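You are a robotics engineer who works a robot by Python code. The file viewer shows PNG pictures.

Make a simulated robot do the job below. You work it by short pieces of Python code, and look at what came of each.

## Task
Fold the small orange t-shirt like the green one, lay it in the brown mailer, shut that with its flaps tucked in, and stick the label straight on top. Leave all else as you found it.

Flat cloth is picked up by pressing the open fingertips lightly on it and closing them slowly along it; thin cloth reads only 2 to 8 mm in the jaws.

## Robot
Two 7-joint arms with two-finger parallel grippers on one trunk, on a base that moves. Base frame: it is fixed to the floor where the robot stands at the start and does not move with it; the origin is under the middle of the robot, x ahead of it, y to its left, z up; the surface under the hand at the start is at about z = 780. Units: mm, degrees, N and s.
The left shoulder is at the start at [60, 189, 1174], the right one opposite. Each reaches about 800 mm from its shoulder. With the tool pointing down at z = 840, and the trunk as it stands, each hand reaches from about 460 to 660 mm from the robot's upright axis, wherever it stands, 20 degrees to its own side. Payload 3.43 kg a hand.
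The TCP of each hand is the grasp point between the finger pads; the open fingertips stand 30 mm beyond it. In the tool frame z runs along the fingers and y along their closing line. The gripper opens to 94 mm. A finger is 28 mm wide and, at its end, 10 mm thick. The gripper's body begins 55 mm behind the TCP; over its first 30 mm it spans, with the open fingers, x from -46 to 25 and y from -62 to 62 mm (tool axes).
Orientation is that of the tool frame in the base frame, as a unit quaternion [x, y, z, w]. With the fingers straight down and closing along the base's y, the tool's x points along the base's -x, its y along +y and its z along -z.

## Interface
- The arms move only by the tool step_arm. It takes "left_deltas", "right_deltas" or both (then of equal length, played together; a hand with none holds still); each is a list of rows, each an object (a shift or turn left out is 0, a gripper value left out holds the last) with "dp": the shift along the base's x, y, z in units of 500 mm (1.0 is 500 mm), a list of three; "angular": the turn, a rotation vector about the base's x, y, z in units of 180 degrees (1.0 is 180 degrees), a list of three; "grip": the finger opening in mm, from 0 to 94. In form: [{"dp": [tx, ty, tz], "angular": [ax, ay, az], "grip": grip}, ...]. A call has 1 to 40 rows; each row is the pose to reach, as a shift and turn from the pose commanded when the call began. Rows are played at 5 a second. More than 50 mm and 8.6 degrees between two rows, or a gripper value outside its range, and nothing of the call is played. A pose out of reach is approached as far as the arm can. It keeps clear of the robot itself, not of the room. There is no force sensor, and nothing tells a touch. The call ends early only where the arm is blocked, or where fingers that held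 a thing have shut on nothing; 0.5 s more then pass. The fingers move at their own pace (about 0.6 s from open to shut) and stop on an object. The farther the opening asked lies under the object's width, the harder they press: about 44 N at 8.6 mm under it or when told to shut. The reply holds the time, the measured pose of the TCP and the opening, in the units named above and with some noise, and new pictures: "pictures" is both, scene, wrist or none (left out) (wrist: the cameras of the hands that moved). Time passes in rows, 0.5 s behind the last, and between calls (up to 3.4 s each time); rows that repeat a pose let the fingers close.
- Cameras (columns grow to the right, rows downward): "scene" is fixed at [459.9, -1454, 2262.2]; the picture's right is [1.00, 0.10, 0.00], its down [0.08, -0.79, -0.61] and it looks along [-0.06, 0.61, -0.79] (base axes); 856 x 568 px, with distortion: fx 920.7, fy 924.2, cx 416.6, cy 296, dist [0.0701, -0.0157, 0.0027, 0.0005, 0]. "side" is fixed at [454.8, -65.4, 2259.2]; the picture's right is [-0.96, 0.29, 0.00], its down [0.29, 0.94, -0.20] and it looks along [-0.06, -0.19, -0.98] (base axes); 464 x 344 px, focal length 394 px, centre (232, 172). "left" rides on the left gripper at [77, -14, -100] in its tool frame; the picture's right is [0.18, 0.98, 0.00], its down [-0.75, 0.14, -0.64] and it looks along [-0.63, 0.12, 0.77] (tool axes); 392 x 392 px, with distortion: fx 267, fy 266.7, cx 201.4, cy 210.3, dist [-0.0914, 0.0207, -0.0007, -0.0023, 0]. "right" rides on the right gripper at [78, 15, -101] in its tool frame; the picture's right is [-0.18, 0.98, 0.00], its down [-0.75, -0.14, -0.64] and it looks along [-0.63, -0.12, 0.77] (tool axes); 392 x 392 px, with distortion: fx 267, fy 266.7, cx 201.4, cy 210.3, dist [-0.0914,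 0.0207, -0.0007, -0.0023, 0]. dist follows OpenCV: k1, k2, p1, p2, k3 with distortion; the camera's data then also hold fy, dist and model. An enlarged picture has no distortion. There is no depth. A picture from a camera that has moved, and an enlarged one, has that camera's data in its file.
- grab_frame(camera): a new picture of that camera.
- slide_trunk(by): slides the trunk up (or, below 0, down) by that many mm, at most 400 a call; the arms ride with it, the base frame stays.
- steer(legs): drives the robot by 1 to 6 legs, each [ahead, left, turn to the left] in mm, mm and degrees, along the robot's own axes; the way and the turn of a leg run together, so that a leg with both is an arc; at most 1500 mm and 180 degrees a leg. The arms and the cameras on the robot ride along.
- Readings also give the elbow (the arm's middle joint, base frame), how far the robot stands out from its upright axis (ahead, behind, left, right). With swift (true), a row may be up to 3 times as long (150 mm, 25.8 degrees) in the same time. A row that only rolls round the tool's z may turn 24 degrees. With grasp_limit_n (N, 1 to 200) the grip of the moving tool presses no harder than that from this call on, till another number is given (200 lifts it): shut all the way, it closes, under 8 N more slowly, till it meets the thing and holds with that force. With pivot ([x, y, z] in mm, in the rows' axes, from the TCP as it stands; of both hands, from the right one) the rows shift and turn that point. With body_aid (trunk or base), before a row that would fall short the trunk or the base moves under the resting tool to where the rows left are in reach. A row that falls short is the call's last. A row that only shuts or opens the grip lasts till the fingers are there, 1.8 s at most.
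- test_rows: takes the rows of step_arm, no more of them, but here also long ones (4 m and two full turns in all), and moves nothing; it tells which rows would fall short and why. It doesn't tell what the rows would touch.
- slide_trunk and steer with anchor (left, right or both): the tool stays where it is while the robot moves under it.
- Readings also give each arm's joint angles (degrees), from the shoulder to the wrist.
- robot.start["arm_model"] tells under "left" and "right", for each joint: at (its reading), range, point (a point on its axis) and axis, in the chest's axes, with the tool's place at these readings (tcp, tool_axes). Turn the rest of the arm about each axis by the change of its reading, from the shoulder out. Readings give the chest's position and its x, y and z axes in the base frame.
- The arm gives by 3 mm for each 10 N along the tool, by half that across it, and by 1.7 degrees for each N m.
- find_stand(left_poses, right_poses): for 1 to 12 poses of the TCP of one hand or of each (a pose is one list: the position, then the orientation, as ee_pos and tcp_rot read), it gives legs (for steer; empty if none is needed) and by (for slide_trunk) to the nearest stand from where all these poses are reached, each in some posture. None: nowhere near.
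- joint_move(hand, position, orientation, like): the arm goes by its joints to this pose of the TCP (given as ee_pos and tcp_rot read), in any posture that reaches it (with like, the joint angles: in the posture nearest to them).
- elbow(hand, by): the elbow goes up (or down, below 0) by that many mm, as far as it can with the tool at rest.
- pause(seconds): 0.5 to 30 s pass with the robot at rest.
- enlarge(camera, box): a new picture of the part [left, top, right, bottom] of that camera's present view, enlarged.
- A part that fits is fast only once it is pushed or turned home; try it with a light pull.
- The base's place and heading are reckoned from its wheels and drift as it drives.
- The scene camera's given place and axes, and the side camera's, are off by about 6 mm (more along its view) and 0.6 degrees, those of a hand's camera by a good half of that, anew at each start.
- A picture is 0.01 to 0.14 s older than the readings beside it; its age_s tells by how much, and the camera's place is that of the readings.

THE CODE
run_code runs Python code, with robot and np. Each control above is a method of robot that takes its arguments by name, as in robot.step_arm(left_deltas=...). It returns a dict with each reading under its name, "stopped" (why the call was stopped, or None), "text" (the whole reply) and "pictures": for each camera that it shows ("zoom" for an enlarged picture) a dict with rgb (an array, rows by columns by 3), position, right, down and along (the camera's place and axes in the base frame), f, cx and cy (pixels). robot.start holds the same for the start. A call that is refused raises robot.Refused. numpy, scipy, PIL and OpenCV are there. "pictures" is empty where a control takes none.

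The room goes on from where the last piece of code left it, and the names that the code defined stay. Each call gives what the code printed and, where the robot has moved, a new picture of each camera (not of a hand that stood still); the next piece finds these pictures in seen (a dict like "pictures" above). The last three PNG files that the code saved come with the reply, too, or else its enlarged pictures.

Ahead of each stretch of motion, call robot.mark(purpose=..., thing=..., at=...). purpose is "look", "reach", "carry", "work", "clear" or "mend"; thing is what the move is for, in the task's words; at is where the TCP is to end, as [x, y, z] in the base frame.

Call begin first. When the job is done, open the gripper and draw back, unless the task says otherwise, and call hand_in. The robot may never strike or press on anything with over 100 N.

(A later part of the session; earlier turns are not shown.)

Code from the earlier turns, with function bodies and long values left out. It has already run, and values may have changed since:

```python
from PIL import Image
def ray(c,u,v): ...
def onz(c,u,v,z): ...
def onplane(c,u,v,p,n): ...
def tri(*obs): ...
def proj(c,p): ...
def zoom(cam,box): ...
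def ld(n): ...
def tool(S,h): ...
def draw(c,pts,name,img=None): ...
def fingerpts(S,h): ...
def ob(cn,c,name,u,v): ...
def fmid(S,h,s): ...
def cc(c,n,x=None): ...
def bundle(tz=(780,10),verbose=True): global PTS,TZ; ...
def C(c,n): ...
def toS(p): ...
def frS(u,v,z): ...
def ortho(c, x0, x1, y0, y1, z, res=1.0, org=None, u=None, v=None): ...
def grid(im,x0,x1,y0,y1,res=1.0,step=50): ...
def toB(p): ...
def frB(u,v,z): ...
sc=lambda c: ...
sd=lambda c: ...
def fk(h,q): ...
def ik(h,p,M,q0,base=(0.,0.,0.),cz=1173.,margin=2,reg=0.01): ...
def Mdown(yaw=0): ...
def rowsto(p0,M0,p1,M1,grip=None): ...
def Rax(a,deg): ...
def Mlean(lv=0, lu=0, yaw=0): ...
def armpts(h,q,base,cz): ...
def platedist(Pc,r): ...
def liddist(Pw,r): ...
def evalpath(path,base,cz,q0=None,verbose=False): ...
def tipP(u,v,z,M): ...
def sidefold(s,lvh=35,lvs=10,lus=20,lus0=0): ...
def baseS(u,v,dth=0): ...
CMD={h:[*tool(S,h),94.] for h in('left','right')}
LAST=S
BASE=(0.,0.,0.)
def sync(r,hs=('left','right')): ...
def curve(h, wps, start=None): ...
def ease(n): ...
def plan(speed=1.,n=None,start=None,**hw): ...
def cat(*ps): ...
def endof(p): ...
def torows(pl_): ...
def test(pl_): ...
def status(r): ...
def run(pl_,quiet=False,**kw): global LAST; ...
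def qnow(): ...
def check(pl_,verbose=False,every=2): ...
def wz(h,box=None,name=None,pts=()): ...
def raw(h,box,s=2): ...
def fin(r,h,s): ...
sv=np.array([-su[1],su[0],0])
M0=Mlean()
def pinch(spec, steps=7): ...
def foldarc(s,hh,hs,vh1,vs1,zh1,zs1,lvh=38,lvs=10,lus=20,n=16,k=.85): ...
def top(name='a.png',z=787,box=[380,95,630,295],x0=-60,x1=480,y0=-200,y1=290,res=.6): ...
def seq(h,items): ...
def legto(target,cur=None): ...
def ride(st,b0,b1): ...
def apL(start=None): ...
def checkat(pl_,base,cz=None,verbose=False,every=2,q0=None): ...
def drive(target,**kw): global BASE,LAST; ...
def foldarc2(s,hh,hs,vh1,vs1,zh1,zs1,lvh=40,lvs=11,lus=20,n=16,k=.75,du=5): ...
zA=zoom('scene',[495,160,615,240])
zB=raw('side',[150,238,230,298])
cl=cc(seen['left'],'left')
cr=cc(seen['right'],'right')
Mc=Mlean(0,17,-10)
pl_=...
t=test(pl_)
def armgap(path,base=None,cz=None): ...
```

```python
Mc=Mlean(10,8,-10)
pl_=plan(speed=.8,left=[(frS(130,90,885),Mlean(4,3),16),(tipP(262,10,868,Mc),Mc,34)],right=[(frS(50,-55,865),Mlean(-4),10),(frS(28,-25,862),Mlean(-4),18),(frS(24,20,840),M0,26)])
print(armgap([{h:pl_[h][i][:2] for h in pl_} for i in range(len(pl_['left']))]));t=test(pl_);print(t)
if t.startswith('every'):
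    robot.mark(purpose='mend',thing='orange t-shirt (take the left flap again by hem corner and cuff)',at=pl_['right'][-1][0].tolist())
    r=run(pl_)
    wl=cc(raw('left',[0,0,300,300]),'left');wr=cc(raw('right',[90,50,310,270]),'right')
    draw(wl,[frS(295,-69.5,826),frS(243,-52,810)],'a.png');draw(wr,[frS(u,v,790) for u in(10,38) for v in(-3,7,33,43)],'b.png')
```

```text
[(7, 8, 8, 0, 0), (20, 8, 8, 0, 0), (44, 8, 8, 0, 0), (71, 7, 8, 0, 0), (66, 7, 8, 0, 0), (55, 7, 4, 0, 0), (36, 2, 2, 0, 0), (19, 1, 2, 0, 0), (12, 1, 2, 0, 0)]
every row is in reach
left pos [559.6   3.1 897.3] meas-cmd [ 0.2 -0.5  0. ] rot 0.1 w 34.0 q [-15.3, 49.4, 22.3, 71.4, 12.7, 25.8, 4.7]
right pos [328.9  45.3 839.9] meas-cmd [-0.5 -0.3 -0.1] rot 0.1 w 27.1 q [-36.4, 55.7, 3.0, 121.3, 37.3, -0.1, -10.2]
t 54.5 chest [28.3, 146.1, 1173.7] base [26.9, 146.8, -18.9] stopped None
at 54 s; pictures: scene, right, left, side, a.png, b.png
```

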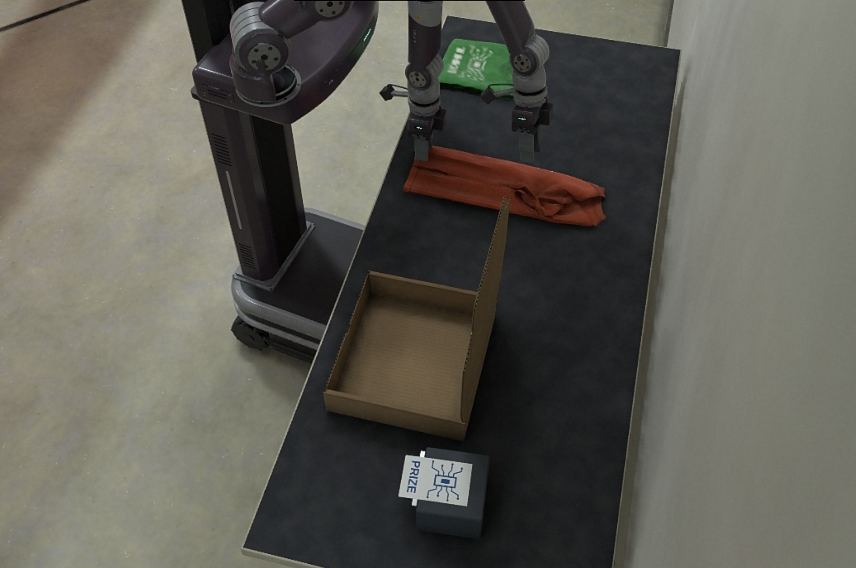

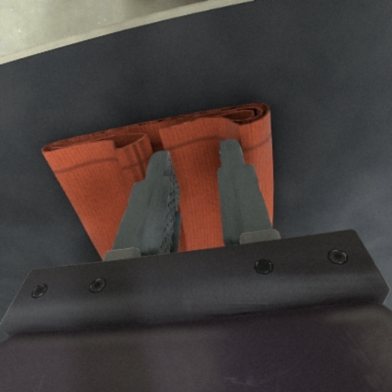

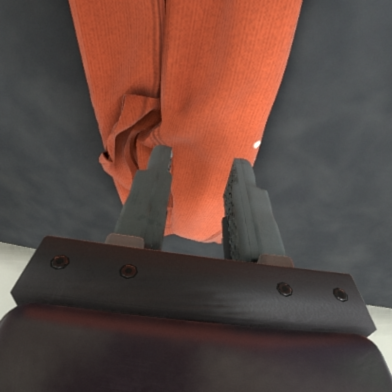

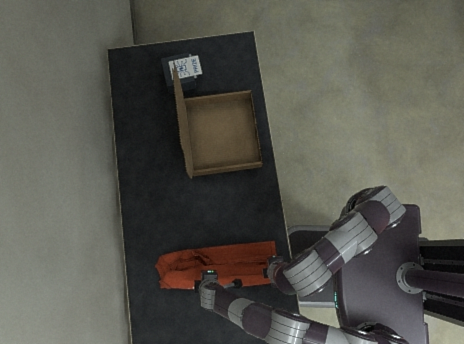

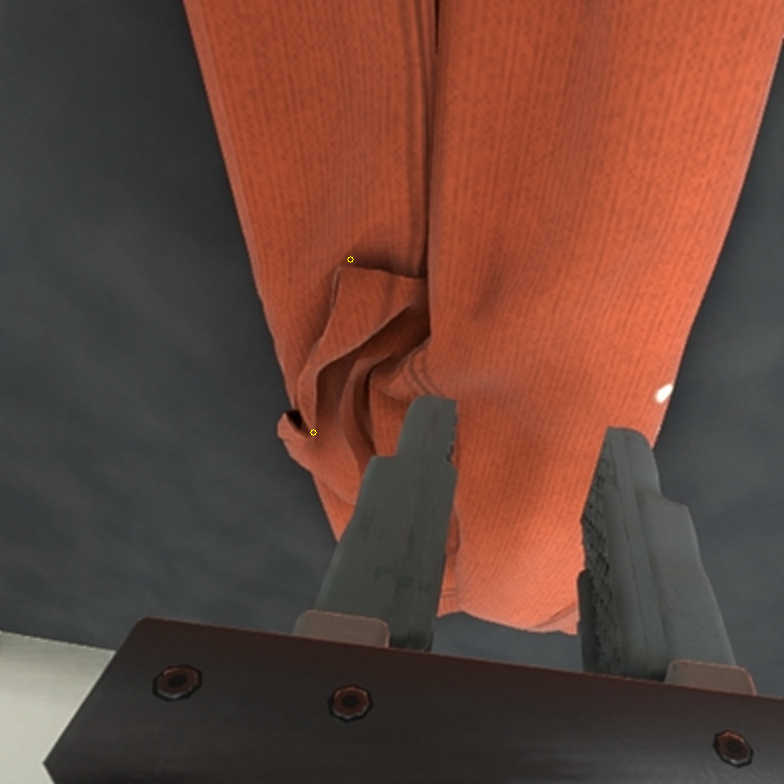

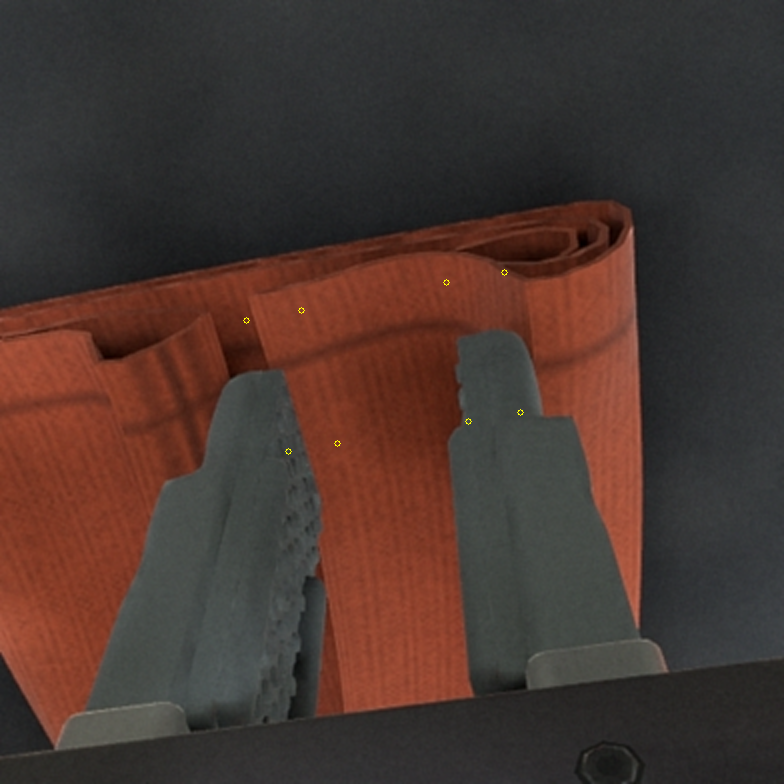

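```python
w1=raw('right',[150,85,280,160]);im=w1['rgb'].astype(float);im=(255*np.clip(im/200,0,1)**.65).astype('u1');Image.fromarray(im).save('a.png')
w2=raw('right',[100,95,190,160]);im=w2['rgb'].astype(float);im=(255*np.clip(im/200,0,1)**.65).astype('u1');Image.fromarray(im).save('b.png')
print(toS(tri((cr,294,2),(wr,250,292))[0]),toS(tri((cr,278,8),(wr,210,313))[0]))
```

```text
[  6.9  -2.  785.2] [  8.4 -10.1 786.9]
at 54 s; pictures: a.png, b.png
```

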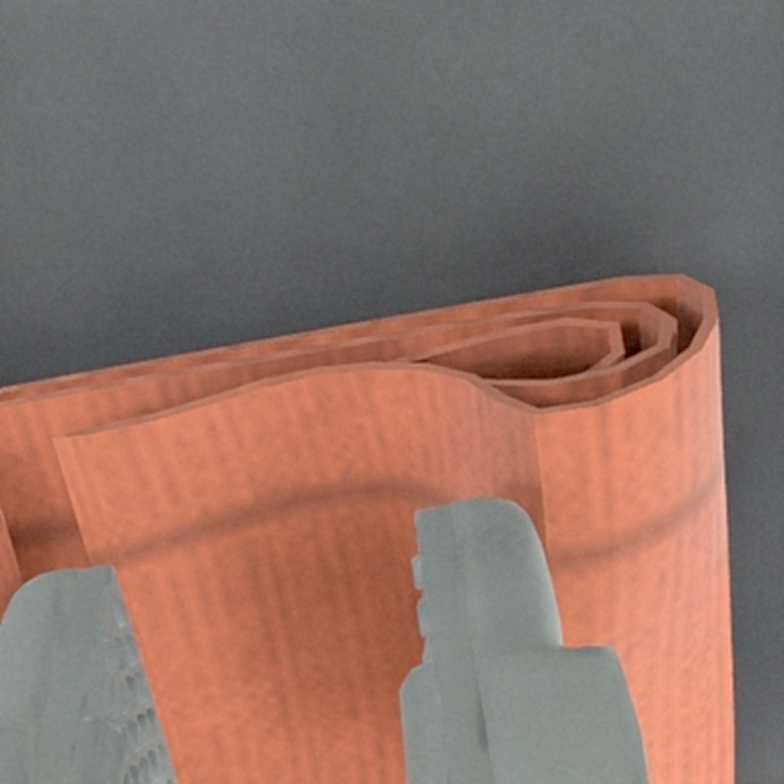

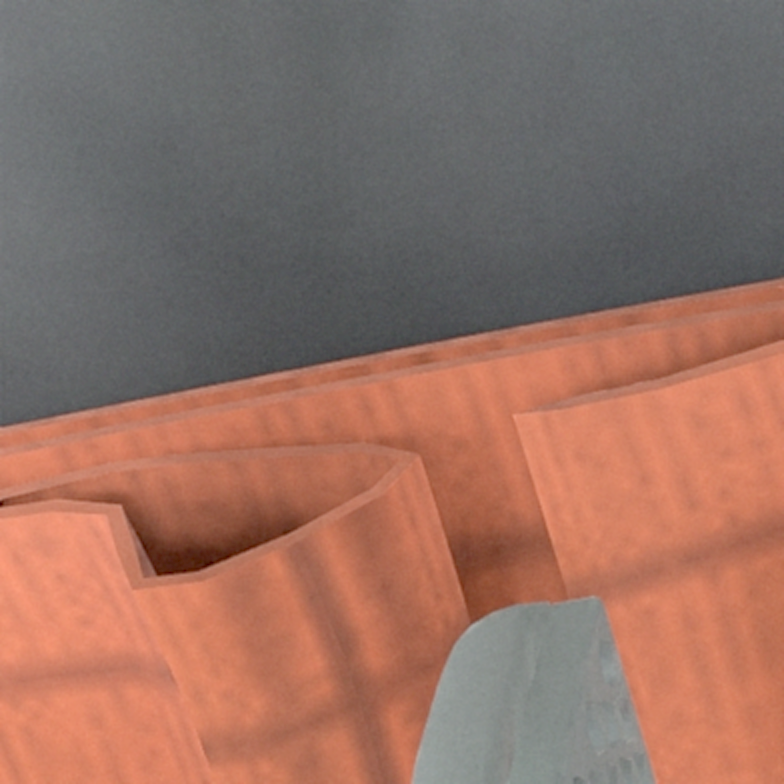

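```python
Mh=Mlean(-8)
pl_=plan(n=4,right=[(tipP(27,18,787,Mh),Mh,28)])
robot.mark(purpose='mend',thing='orange t-shirt (pinch the left flap at the hem)',at=pl_['right'][-1][0].tolist())
r=run(pl_)
Image.fromarray(raw('right',[110,70,290,250])['rgb']).save('a.png')
```

```text
left pos [559.5   2.9 897.3] meas-cmd [ 0.1 -0.7  0. ] rot 0.1 w 34.0 q [-15.3, 49.5, 22.3, 71.3, 12.7, 25.8, 4.7]
right pos [331.7  38.5 818.1] meas-cmd [ 0.4 -0.5  1.4] rot 0.2 w 27.1 q [-30.2, 27.3, 61.6, 82.1, 51.7, 9.7, -30.3]
t 55.5 chest [28.0, 145.9, 1173.7] base [26.9, 146.7, -18.9] stopped None
at 56 s; pictures: scene, right, side, a.png
```

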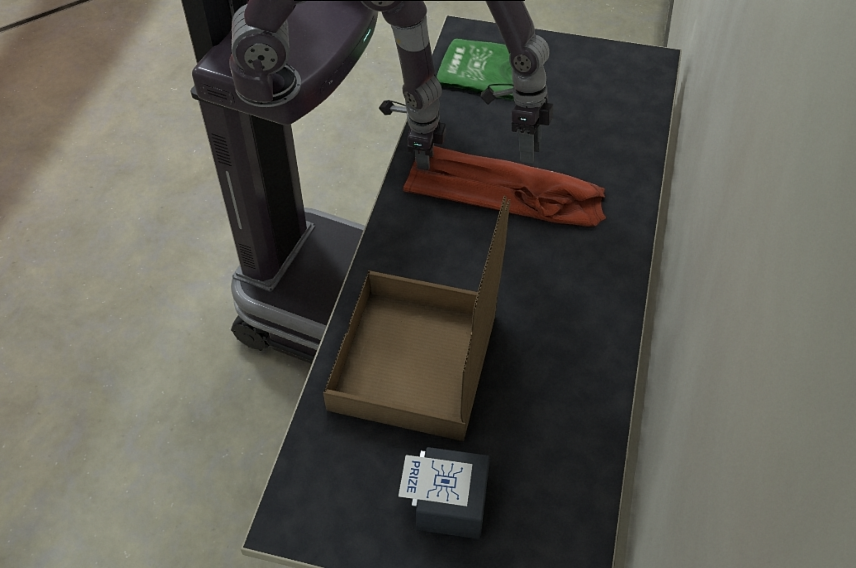

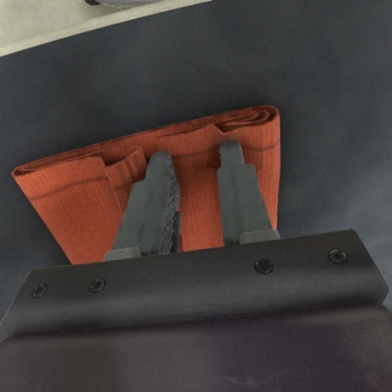

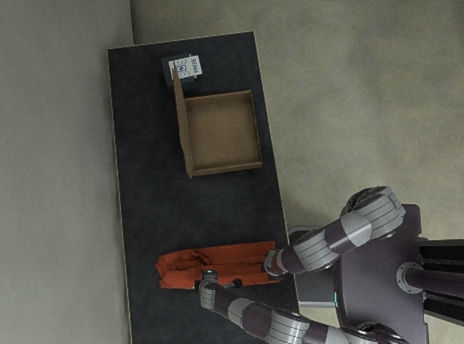

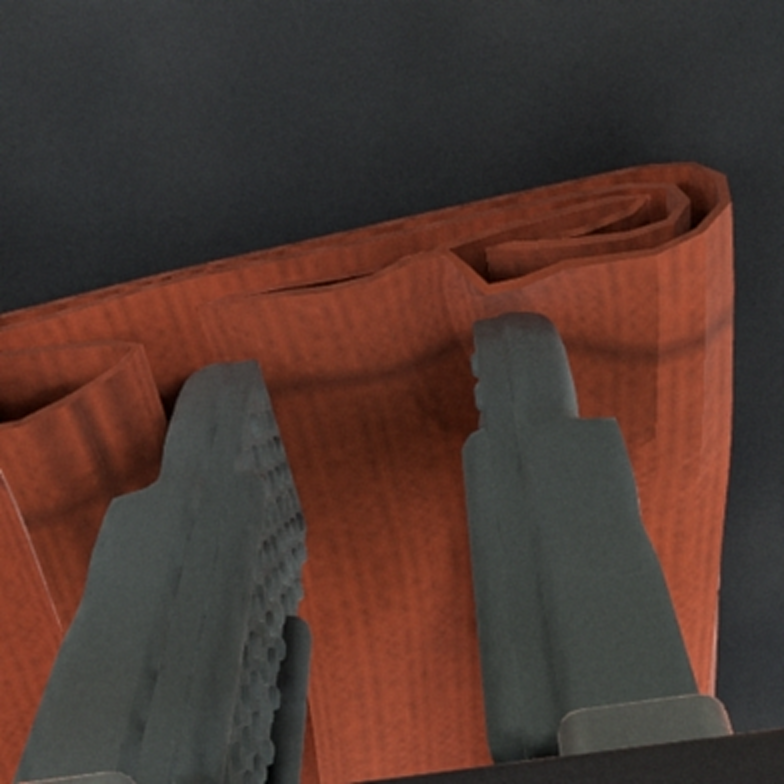

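```python
r=run(pinch({'right':(sv*12,-1)},steps=6))
Image.fromarray(raw('right',[110,70,290,250])['rgb']).save('a.png')
```

```text
left pos [559.5   2.9 897.3] meas-cmd [ 0.1 -0.7  0. ] rot 0.1 w 34.0 q [-15.3, 49.4, 22.3, 71.4, 12.7, 25.8, 4.7]
right pos [333.   50.2 817. ] meas-cmd [-0.2 -0.7  1.3] rot 0.2 w 2.0 q [-32.4, 29.2, 59.0, 82.9, 51.4, 9.2, -27.8]
t 57.4 chest [28.1, 145.9, 1173.7] base [26.9, 146.8, -18.9] stopped None
at 57 s; pictures: scene, right, side, a.png
```

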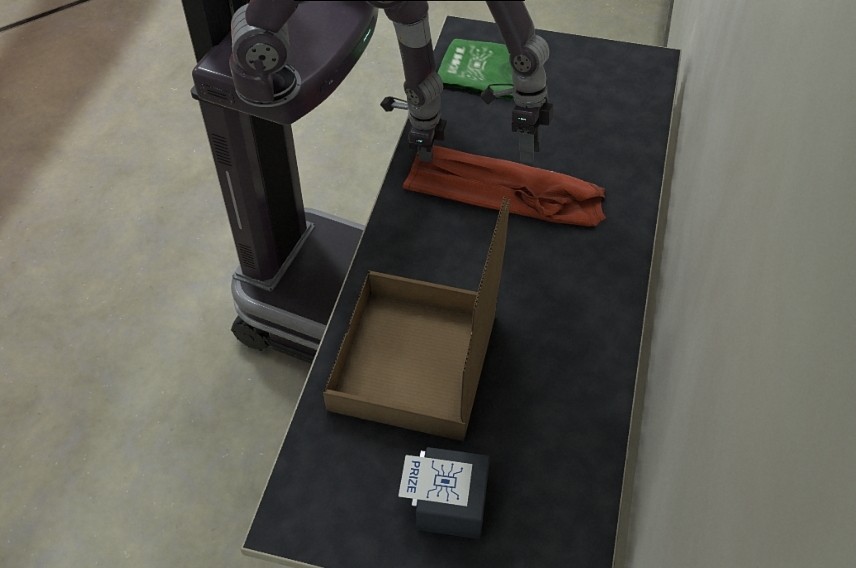

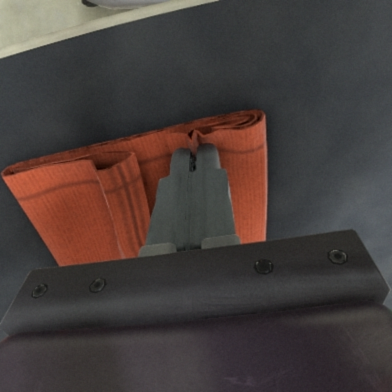

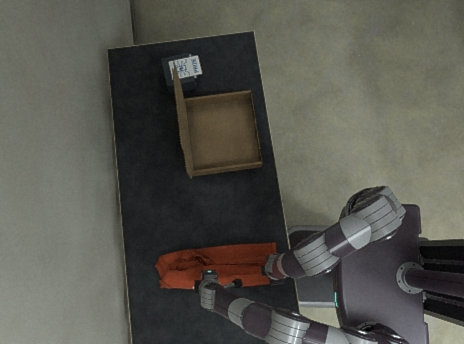

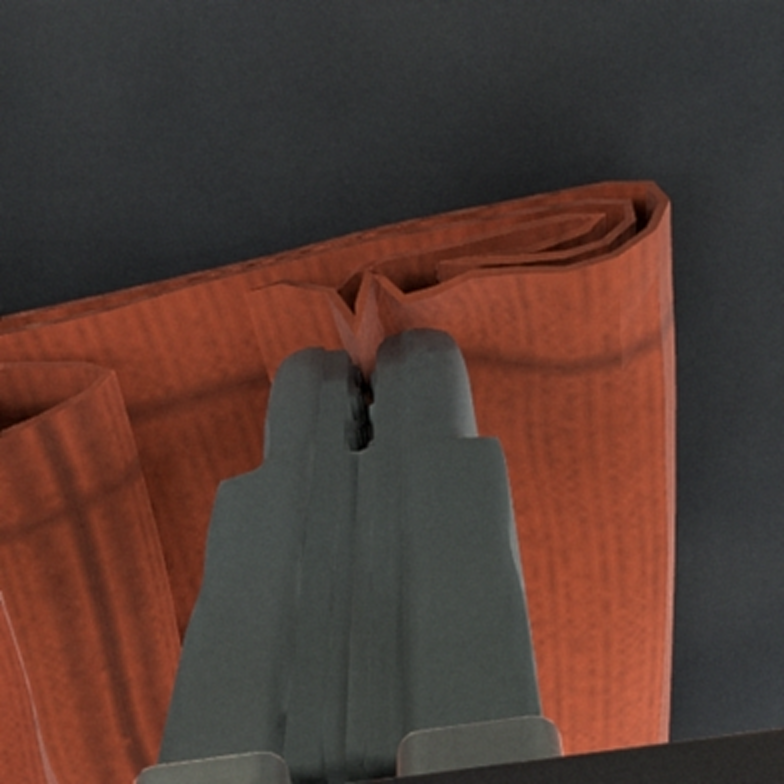

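```python
Mc=Mlean(8,12,-18);Mh=Mlean(-18)
pl_=plan(speed=.6,left=[(tipP(286,-70,852,Mc),Mc,32),(tipP(288,-75,808,Mc),Mc,32)],right=[(tipP(27,31,793,Mh),Mh,0)])
print(armgap([{h:pl_[h][i][:2] for h in pl_} for i in range(len(pl_['left']))]));t=test(pl_);print(t)
if t.startswith('every'):
    robot.mark(purpose='mend',thing='orange t-shirt (take the left cuff)',at=pl_['left'][-1][0].tolist())
    r=run(pl_)
    Image.fromarray(raw('left',[90,50,310,270])['rgb']).save('a.png')
    Image.fromarray(zoom('scene',[495,160,615,240])['rgb']).save('b.png')
```

```text
[(59, 2, 2, 0, 0), (50, 1, 2, 0, 0), (37, 1, 2, 0, 0), (30, 1, 2, 0, 0), (31, 1, 2, 0, 0), (32, 1, 2, 0, 0), (33, 1, 2, 0, 0)]
every row is in reach
left pos [569.5 -86.3 836.8] meas-cmd [ 0.2 -1.1 -0.3] rot 0.2 w 31.0 q [-24.1, 71.3, 13.7, 50.3, -0.1, 30.2, 16.5]
right pos [332.5  45.9 822. ] meas-cmd [-0.1 -0.9  0.5] rot 0.1 w 2.0 q [-25.6, 16.9, 80.2, 68.5, 63.1, 19.3, -44.8]
t 59.2 chest [28.1, 145.5, 1173.7] base [26.9, 146.8, -18.9] stopped None
at 59 s; pictures: scene, right, left, side, a.png, b.png
```

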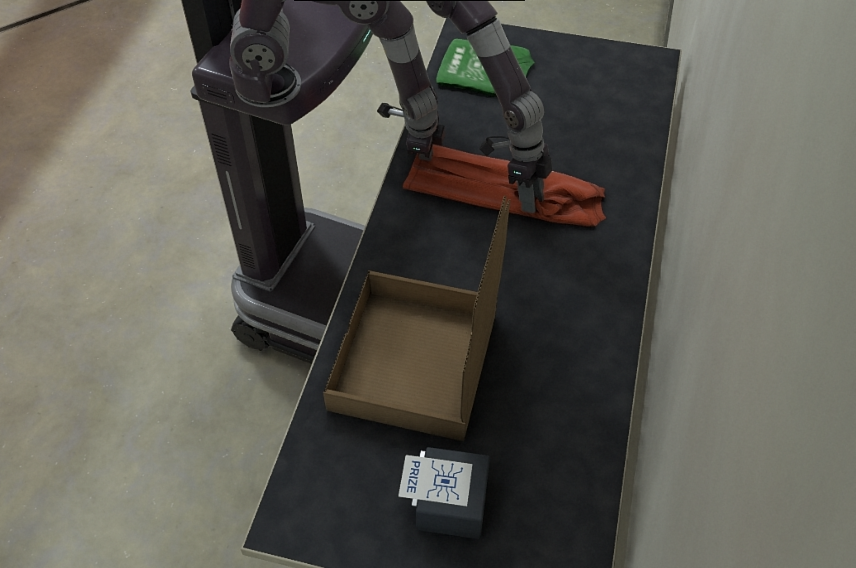

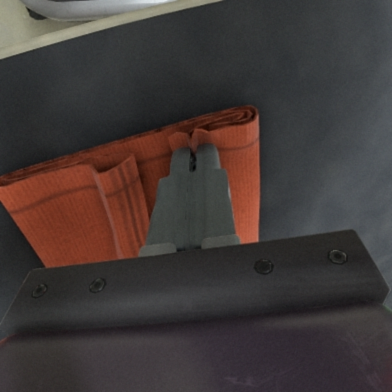

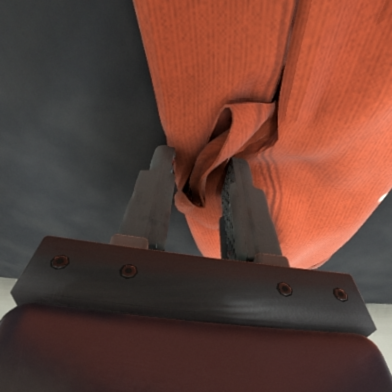

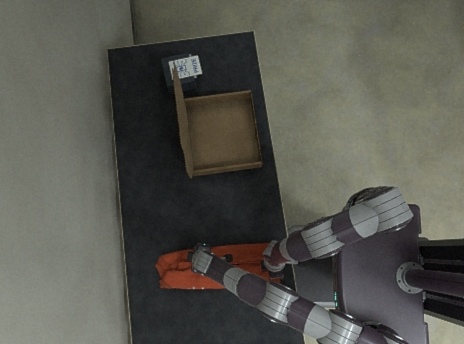

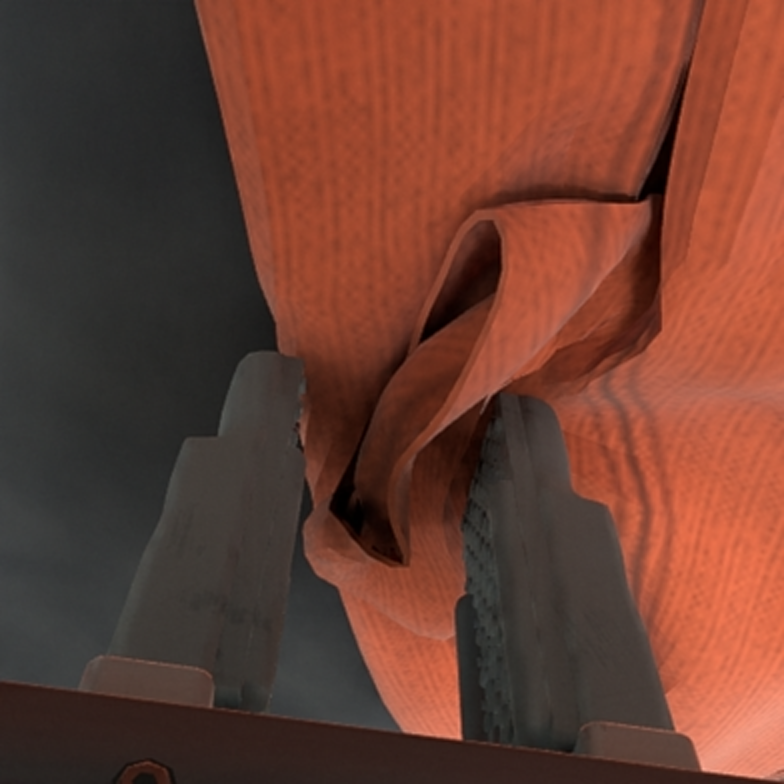

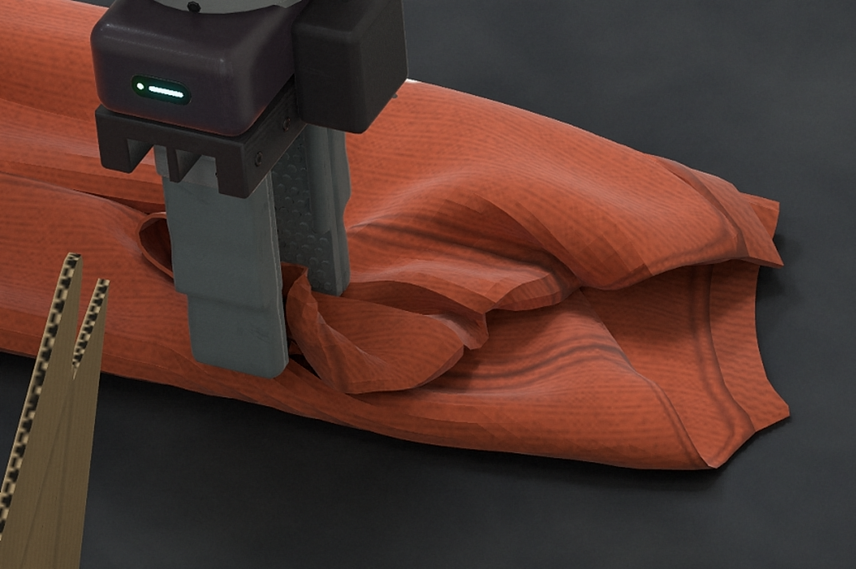

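```python
p,M,g=CMD['left']
r=run({'left':[(p,M,20),(p,M,10),(p,M,0),(p,M,0)]})
if r['left_gripper_width']>1.0:
    Ms=[Mlean(6,12,-14),Mlean(3,8,-4),Mlean(0,4,8),Mlean(0,3,16),Mlean(0,3,20)]
    Hs=[Mlean(-18),Mlean(-12),Mlean(-6),Mlean(-3)]
    pl_=plan(speed=.5,left=[(tipP(u,v,z,M),M) for (u,v,z),M in zip([(300,-45,868),(316,40,920),(323,130,922),(324,195,880),(324,222,832)],Ms)],
        right=[(tipP(u,v,z,M),M) for (u,v,z),M in zip([(27,42,818),(27,68,836),(27,102,830),(27,120,810)],Hs)])
    print(armgap([{h:pl_[h][i][:2] for h in pl_} for i in range(0,len(pl_['left']),2)]));t=test(pl_);print(t)
    if t.startswith('every'):
        robot.mark(purpose='mend',thing='orange t-shirt (open the left flap again)',at=pl_['left'][-1][0].tolist())
        r=run(pl_)
        top(z=785)
        Image.fromarray(zoom('scene',[400,95,630,245])['rgb']).save('b.png')
```

```text
left pos [569.4 -86.6 837.1] meas-cmd [ 0.1 -1.4  0. ] rot 0.3 w 3.0 q [-24.2, 71.1, 13.7, 50.4, -0.8, 30.2, 17.2]
right pos [332.1  46.2 821.5] meas-cmd [-0.5 -0.6 -0. ] rot 0.1 w 2.0 q [-25.6, 17.0, 80.3, 68.4, 63.2, 19.2, -44.9]
t 60.7 chest [28.1, 145.5, 1173.7] base [26.9, 146.8, -18.9] stopped None
[(35, 1, 2, 0, 0), (41, 1, 2, 0, 0), (53, 1, 2, 0, 0), (62, 1, 2, 0, 0), (64, 1, 2, 0, 0), (62, 1, 2, 0, 0), (58, 1, 2, 0, 0), (55, 1, 2, 0, 0), (49, 1, 2, 0, 0), (44, 1, 2, 0, 0)]
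every row is in reach
left pos [655.8 196.7 862.5] meas-cmd [-0.4 -0.8  0.5] rot 0.4 w 3.0 q [6.5, 62.4, 16.5, 58.8, 0.0, 39.3, 22.7]
right pos [347.3 141.7 840.4] meas-cmd [-0.7 -0.6  0.4] rot 0.0 w 2.0 q [-48.2, 44.5, 28.4, 93.8, 11.8, 11.5, 27.2]
t 66.0 chest [28.7, 146.8, 1174.3] base [26.9, 146.8, -18.9] stopped None
at 66 s; pictures: scene, right, left, side, a.png, b.png
```

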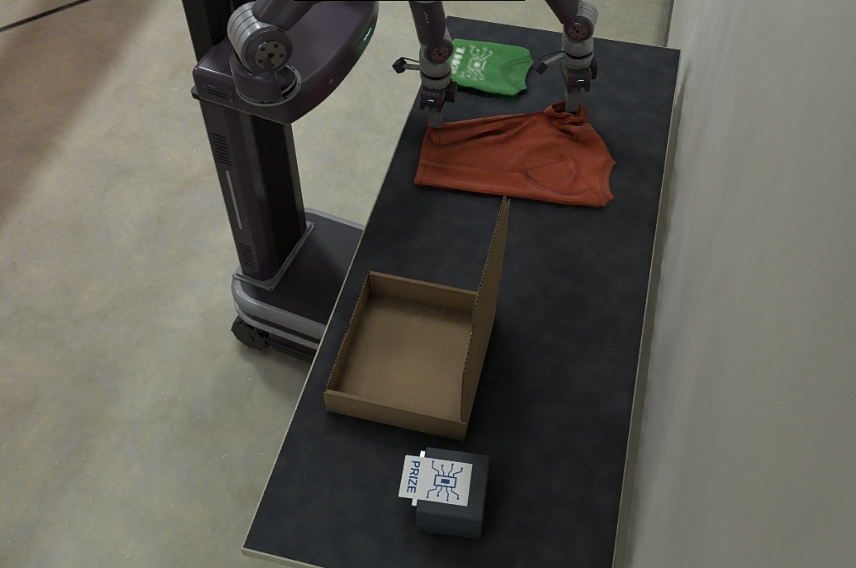

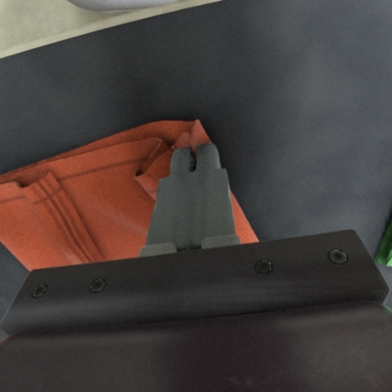

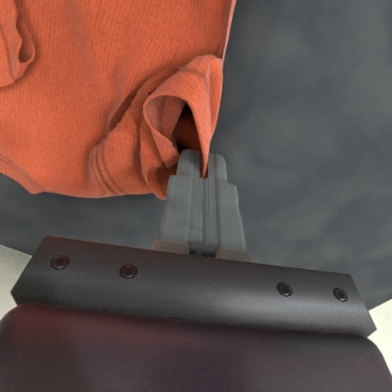

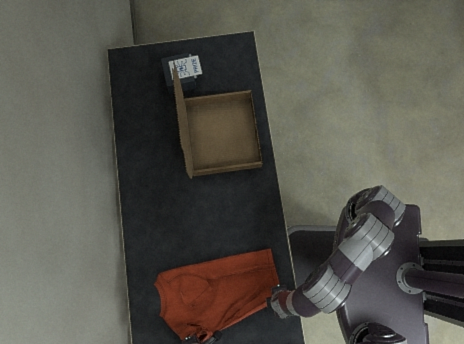

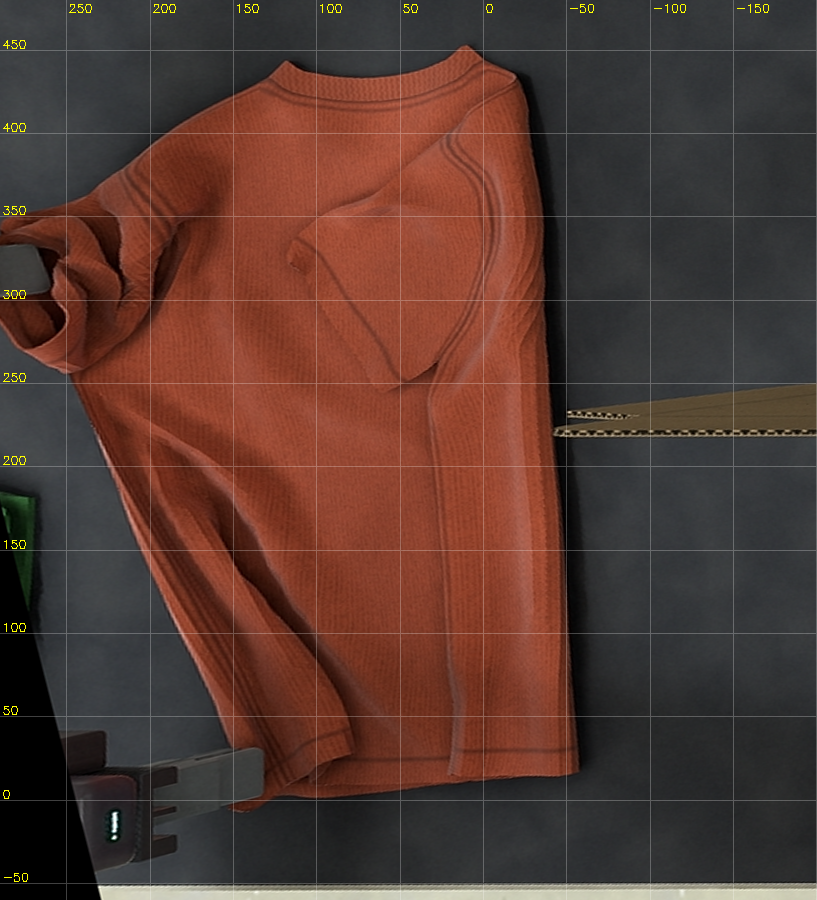

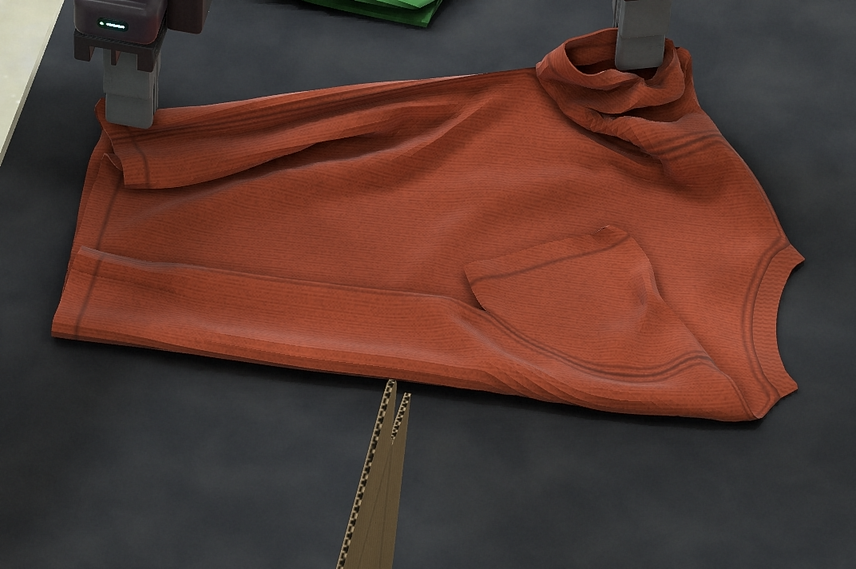

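```python
Ml_=CMD['left'][1];Mr_=CMD['right'][1]
p1=plan(speed=.4,left=[(tipP(326,238,803,Ml_),Ml_)],right=[(tipP(27,134,798,Mr_),Mr_)])
e=endof(p1)
p2={h:[(e[h][0],e[h][1],14),(e[h][0],e[h][1],22)] for h in e}
p3=plan(speed=.7,start=endof(p2),left=[(tipP(326,240,835,Ml_),Ml_),(tipP(320,232,880,Mlean(0,3,5)),Mlean(0,3,5))],right=[(tipP(27,135,825,Mr_),Mr_),(tipP(40,118,860,M0),M0)])
pl_=cat(p1,p2,p3);t=test(pl_);print(t)
if t.startswith('every'):
    robot.mark(purpose='mend',thing='orange t-shirt (lay the left flap out and let go)',at=pl_['left'][-1][0].tolist())
    r=run(pl_)
    top(z=785,y0=-120,y1=370,box=[380,75,630,275])
    zA=zoom('scene',[520,95,610,155]);Image.fromarray(zA['rgb']).save('b.png')
    wl=cc(raw('left',[50,0,330,280]),'left');wr=cc(raw('right',[70,10,310,250]),'right')
    Image.fromarray(np.hstack([wl['rgb'],wr['rgb']])).save('c.png')
```

```text
every row is in reach
left pos [654.  207.6 910.5] meas-cmd [ 0.2 -0.4  0.5] rot 0.2 w 21.8 q [7.5, 54.8, 16.7, 63.4, -0.2, 41.9, 7.2]
right pos [360.5 138.7 890.2] meas-cmd [-0.3 -1.1  0.2] rot 0.2 w 21.8 q [-48.1, 39.5, 23.8, 96.4, 0.0, 20.1, 38.6]
t 69.1 chest [28.7, 147.1, 1174.3] base [26.9, 146.8, -18.9] stopped None
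at 69 s; pictures: scene, right, left, side, a.png, b.png, c.png
```

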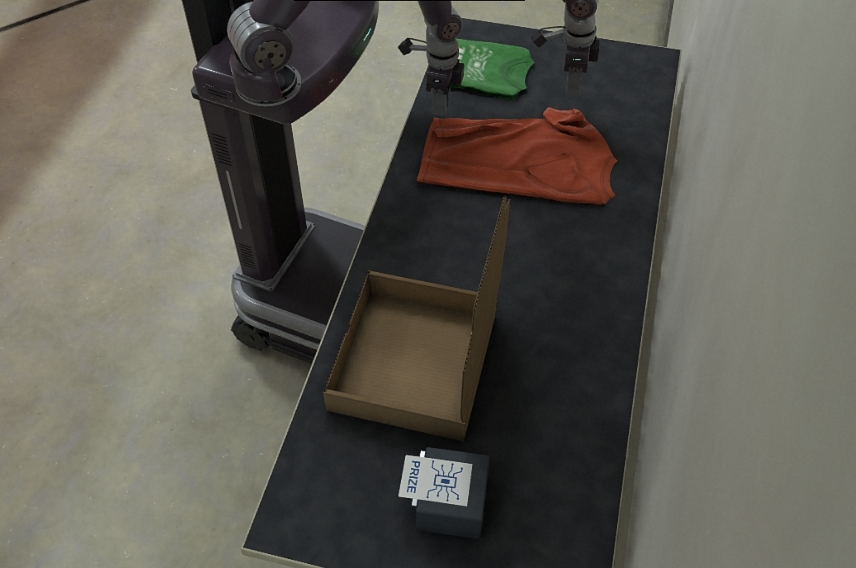

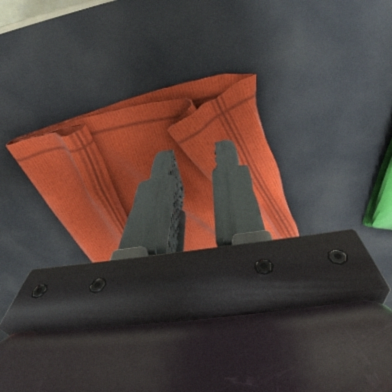

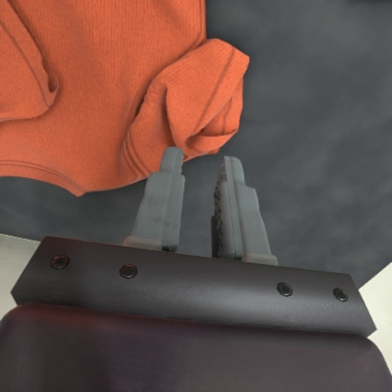

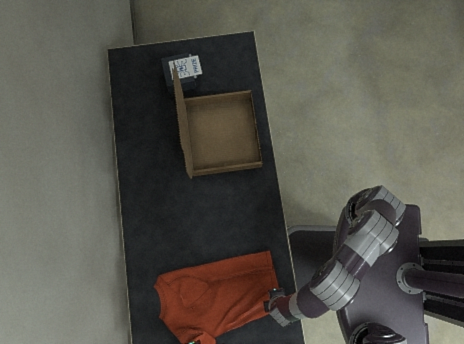

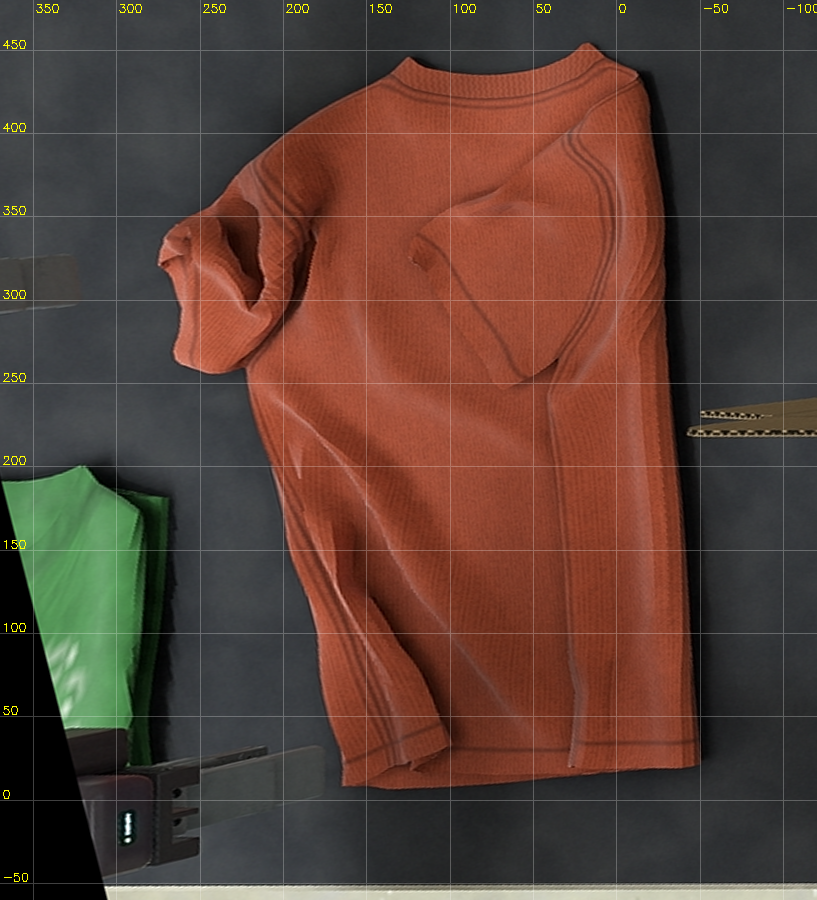

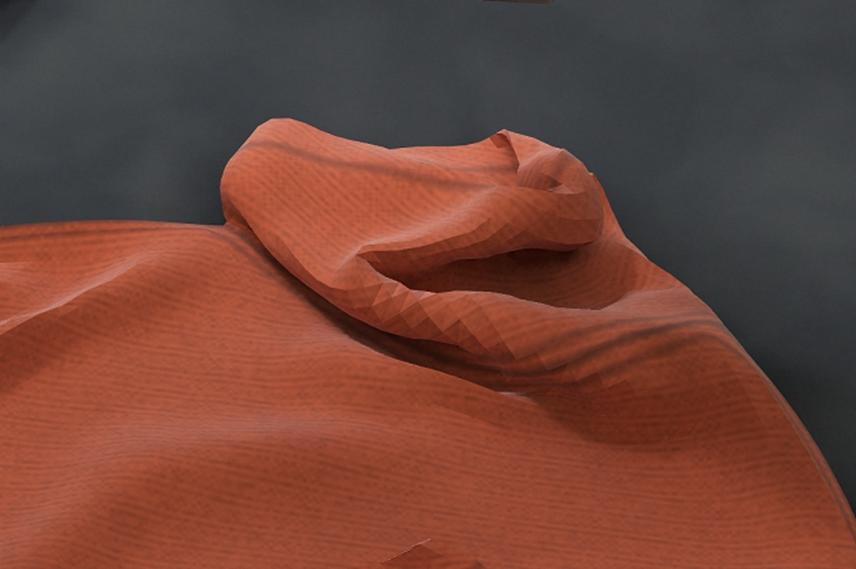

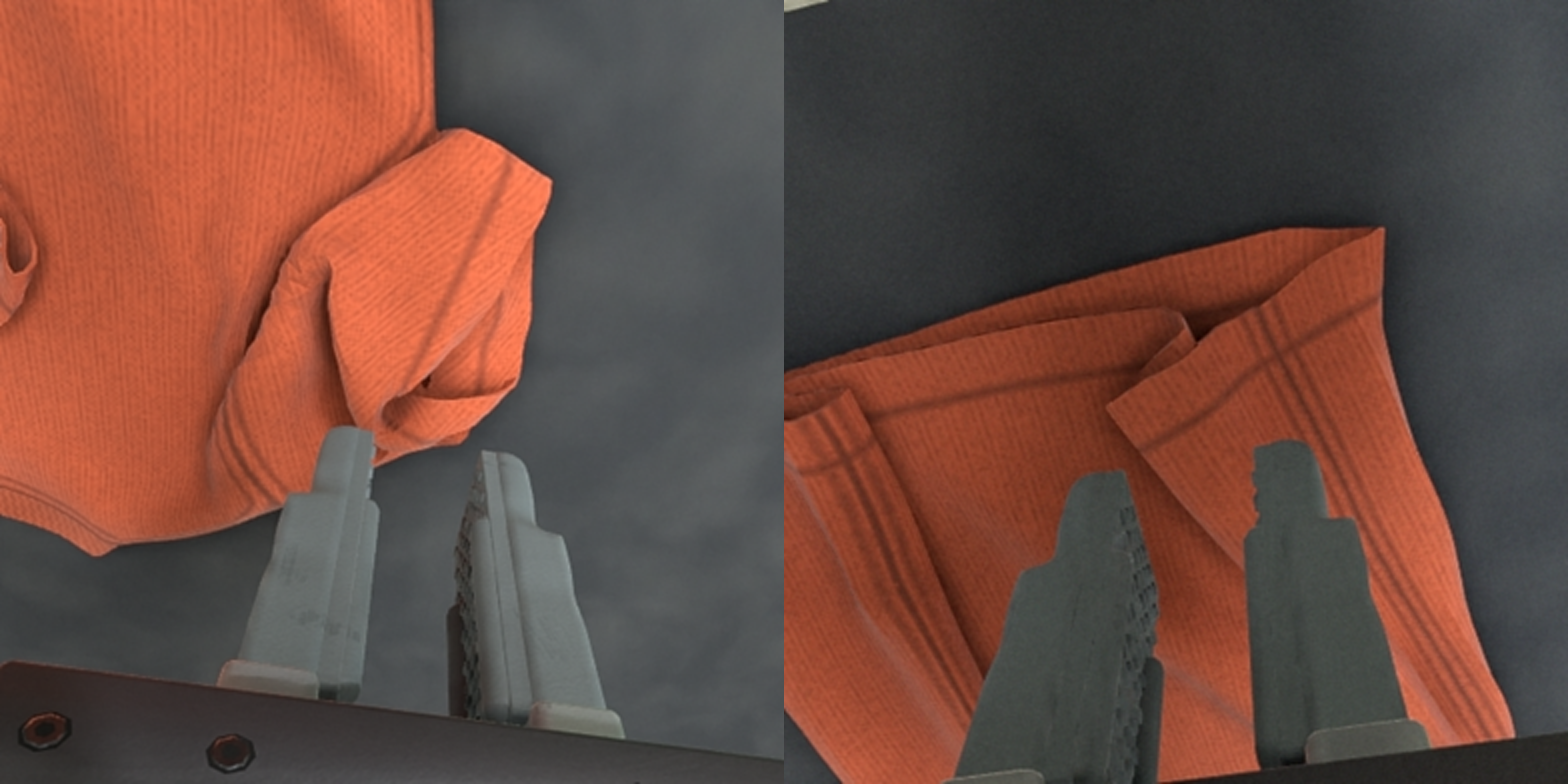

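```python
wl2=cc(raw('left',[150,70,270,190]),'left');Image.fromarray(wl2['rgb']).save('a.png')
zA2=zoom('scene',[555,100,595,130]);Image.fromarray(zA2['rgb']).save('b.png')
zB2=raw('side',[180,322,220,344]);Image.fromarray(zB2['rgb']).save('c.png')
for k,(a_,b_) in {'lowcorner':((272,119),(551,182)),'tip':((500,131),(516,386)),'pleat':((358,252),(330,264)),'tip2':((562,186),(385,412))}.items():
    p,e=tri((sc(zA),*a_),(wl,*b_));print(k,toS(p),e)
print([toS(onz(wr,*uv,789)) for uv in [(1262-784,305),(1385-784,228),(1107-784,404),(1300-784,370),(1440-784,650)]])
```

```text
lowcorner [267.5 252.6 795.9] [1.5, 1.5]
tip [323.7 263.4 796.3] [2.5, 2.5]
pleat [298.6 199.1 806.7] [3.6, 3.6]
tip2 [339.5 225.2 812.4] [1.0, 1.0]
[array([ 26., 134., 789.]), array([ 14.7, 163.9, 789. ]), array([ 42.8,  90.9, 789. ]), array([ 43.4, 141.1, 789. ]), array([143.5, 174.9, 789. ])]
at 69 s; pictures: a.png, b.png, c.png
```

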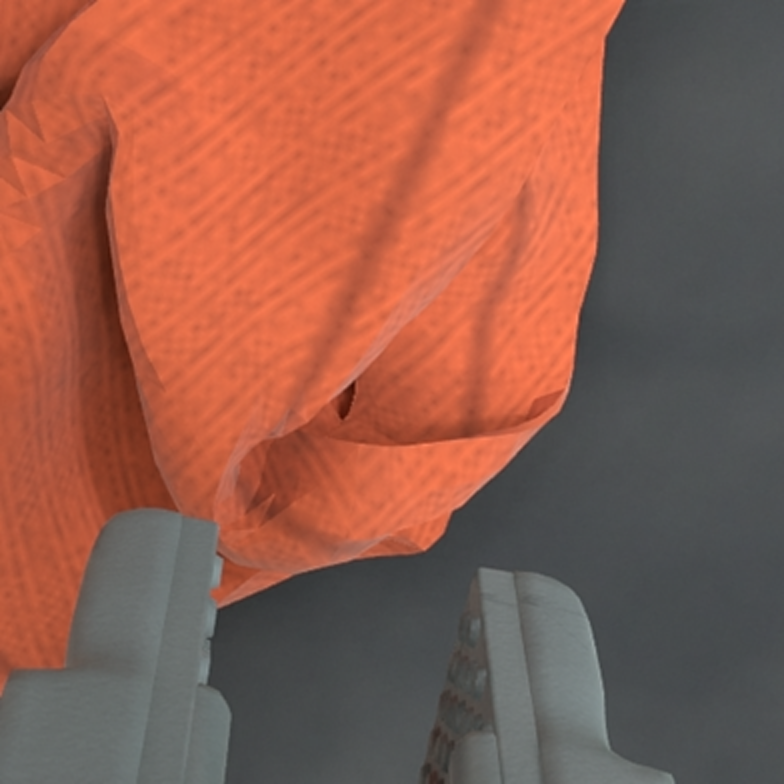

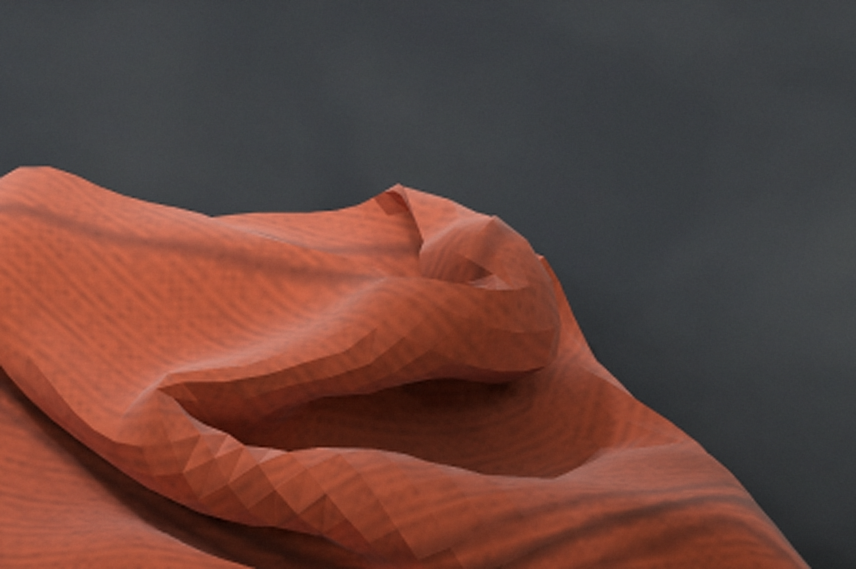

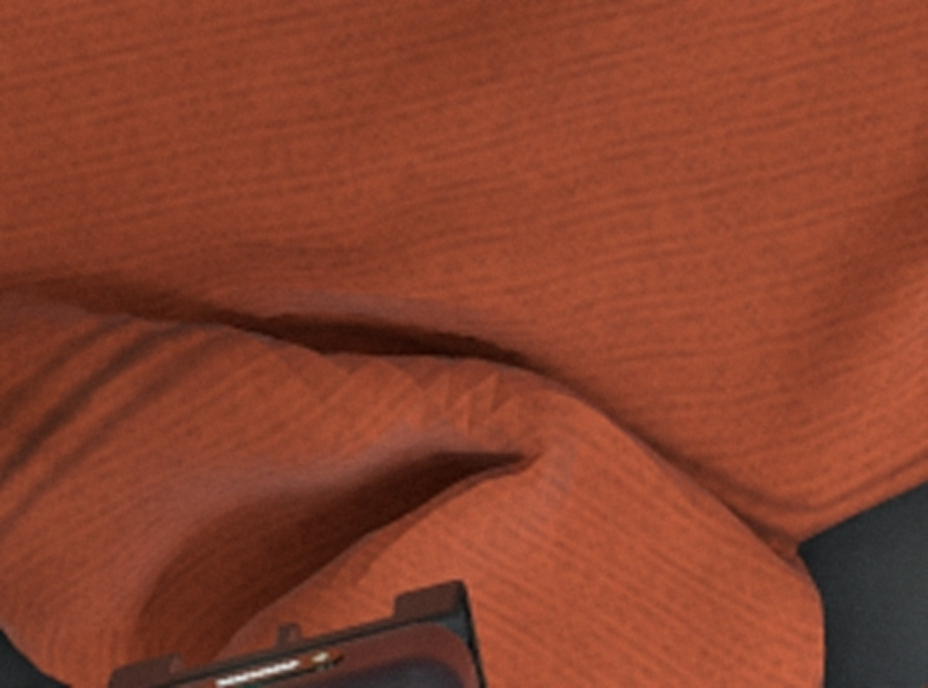

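```python
Mc=Mlean(0,3,-65);Mh=Mlean(0,0,17)
pl_=plan(speed=.9,left=[(tipP(332,243,828,Mc),Mc,26)],right=[(tipP(45,141,815,Mh),Mh,26),(tipP(45,141,784,Mh),Mh,26)])
t=test(pl_);print(t,len(pl_['left']))
if t.startswith('every'):
    robot.mark(purpose='mend',thing='orange t-shirt (take the cuff edge and the side seam)',at=pl_['left'][-1][0].tolist())
    r=run(pl_)
    wl3=cc(raw('left',[110,70,290,250]),'left');wr3=cc(raw('right',[110,70,290,250]),'right')
    draw(wl3,[frS(324,263,796),frS(339.5,225,812),frS(332,243,798)],'a.png');Image.fromarray(wr3['rgb']).save('b.png')
```

```text
every row is in reach 13
left pos [667.3 216.7 858. ] meas-cmd [-0.1 -0.2  0. ] rot 0.4 w 24.8 q [8.8, 65.1, 15.3, 55.3, 0.0, 41.4, -64.4]
right pos [369.3 160.9 815.7] meas-cmd [-0.1 -0.8  1.7] rot 0.3 w 24.8 q [-50.3, 53.5, 24.1, 84.8, -0.6, 17.5, 24.6]
t 71.9 chest [28.6, 147.3, 1174.4] base [26.9, 146.8, -18.9] stopped None
at 72 s; pictures: scene, right, left, side, a.png, b.png
```

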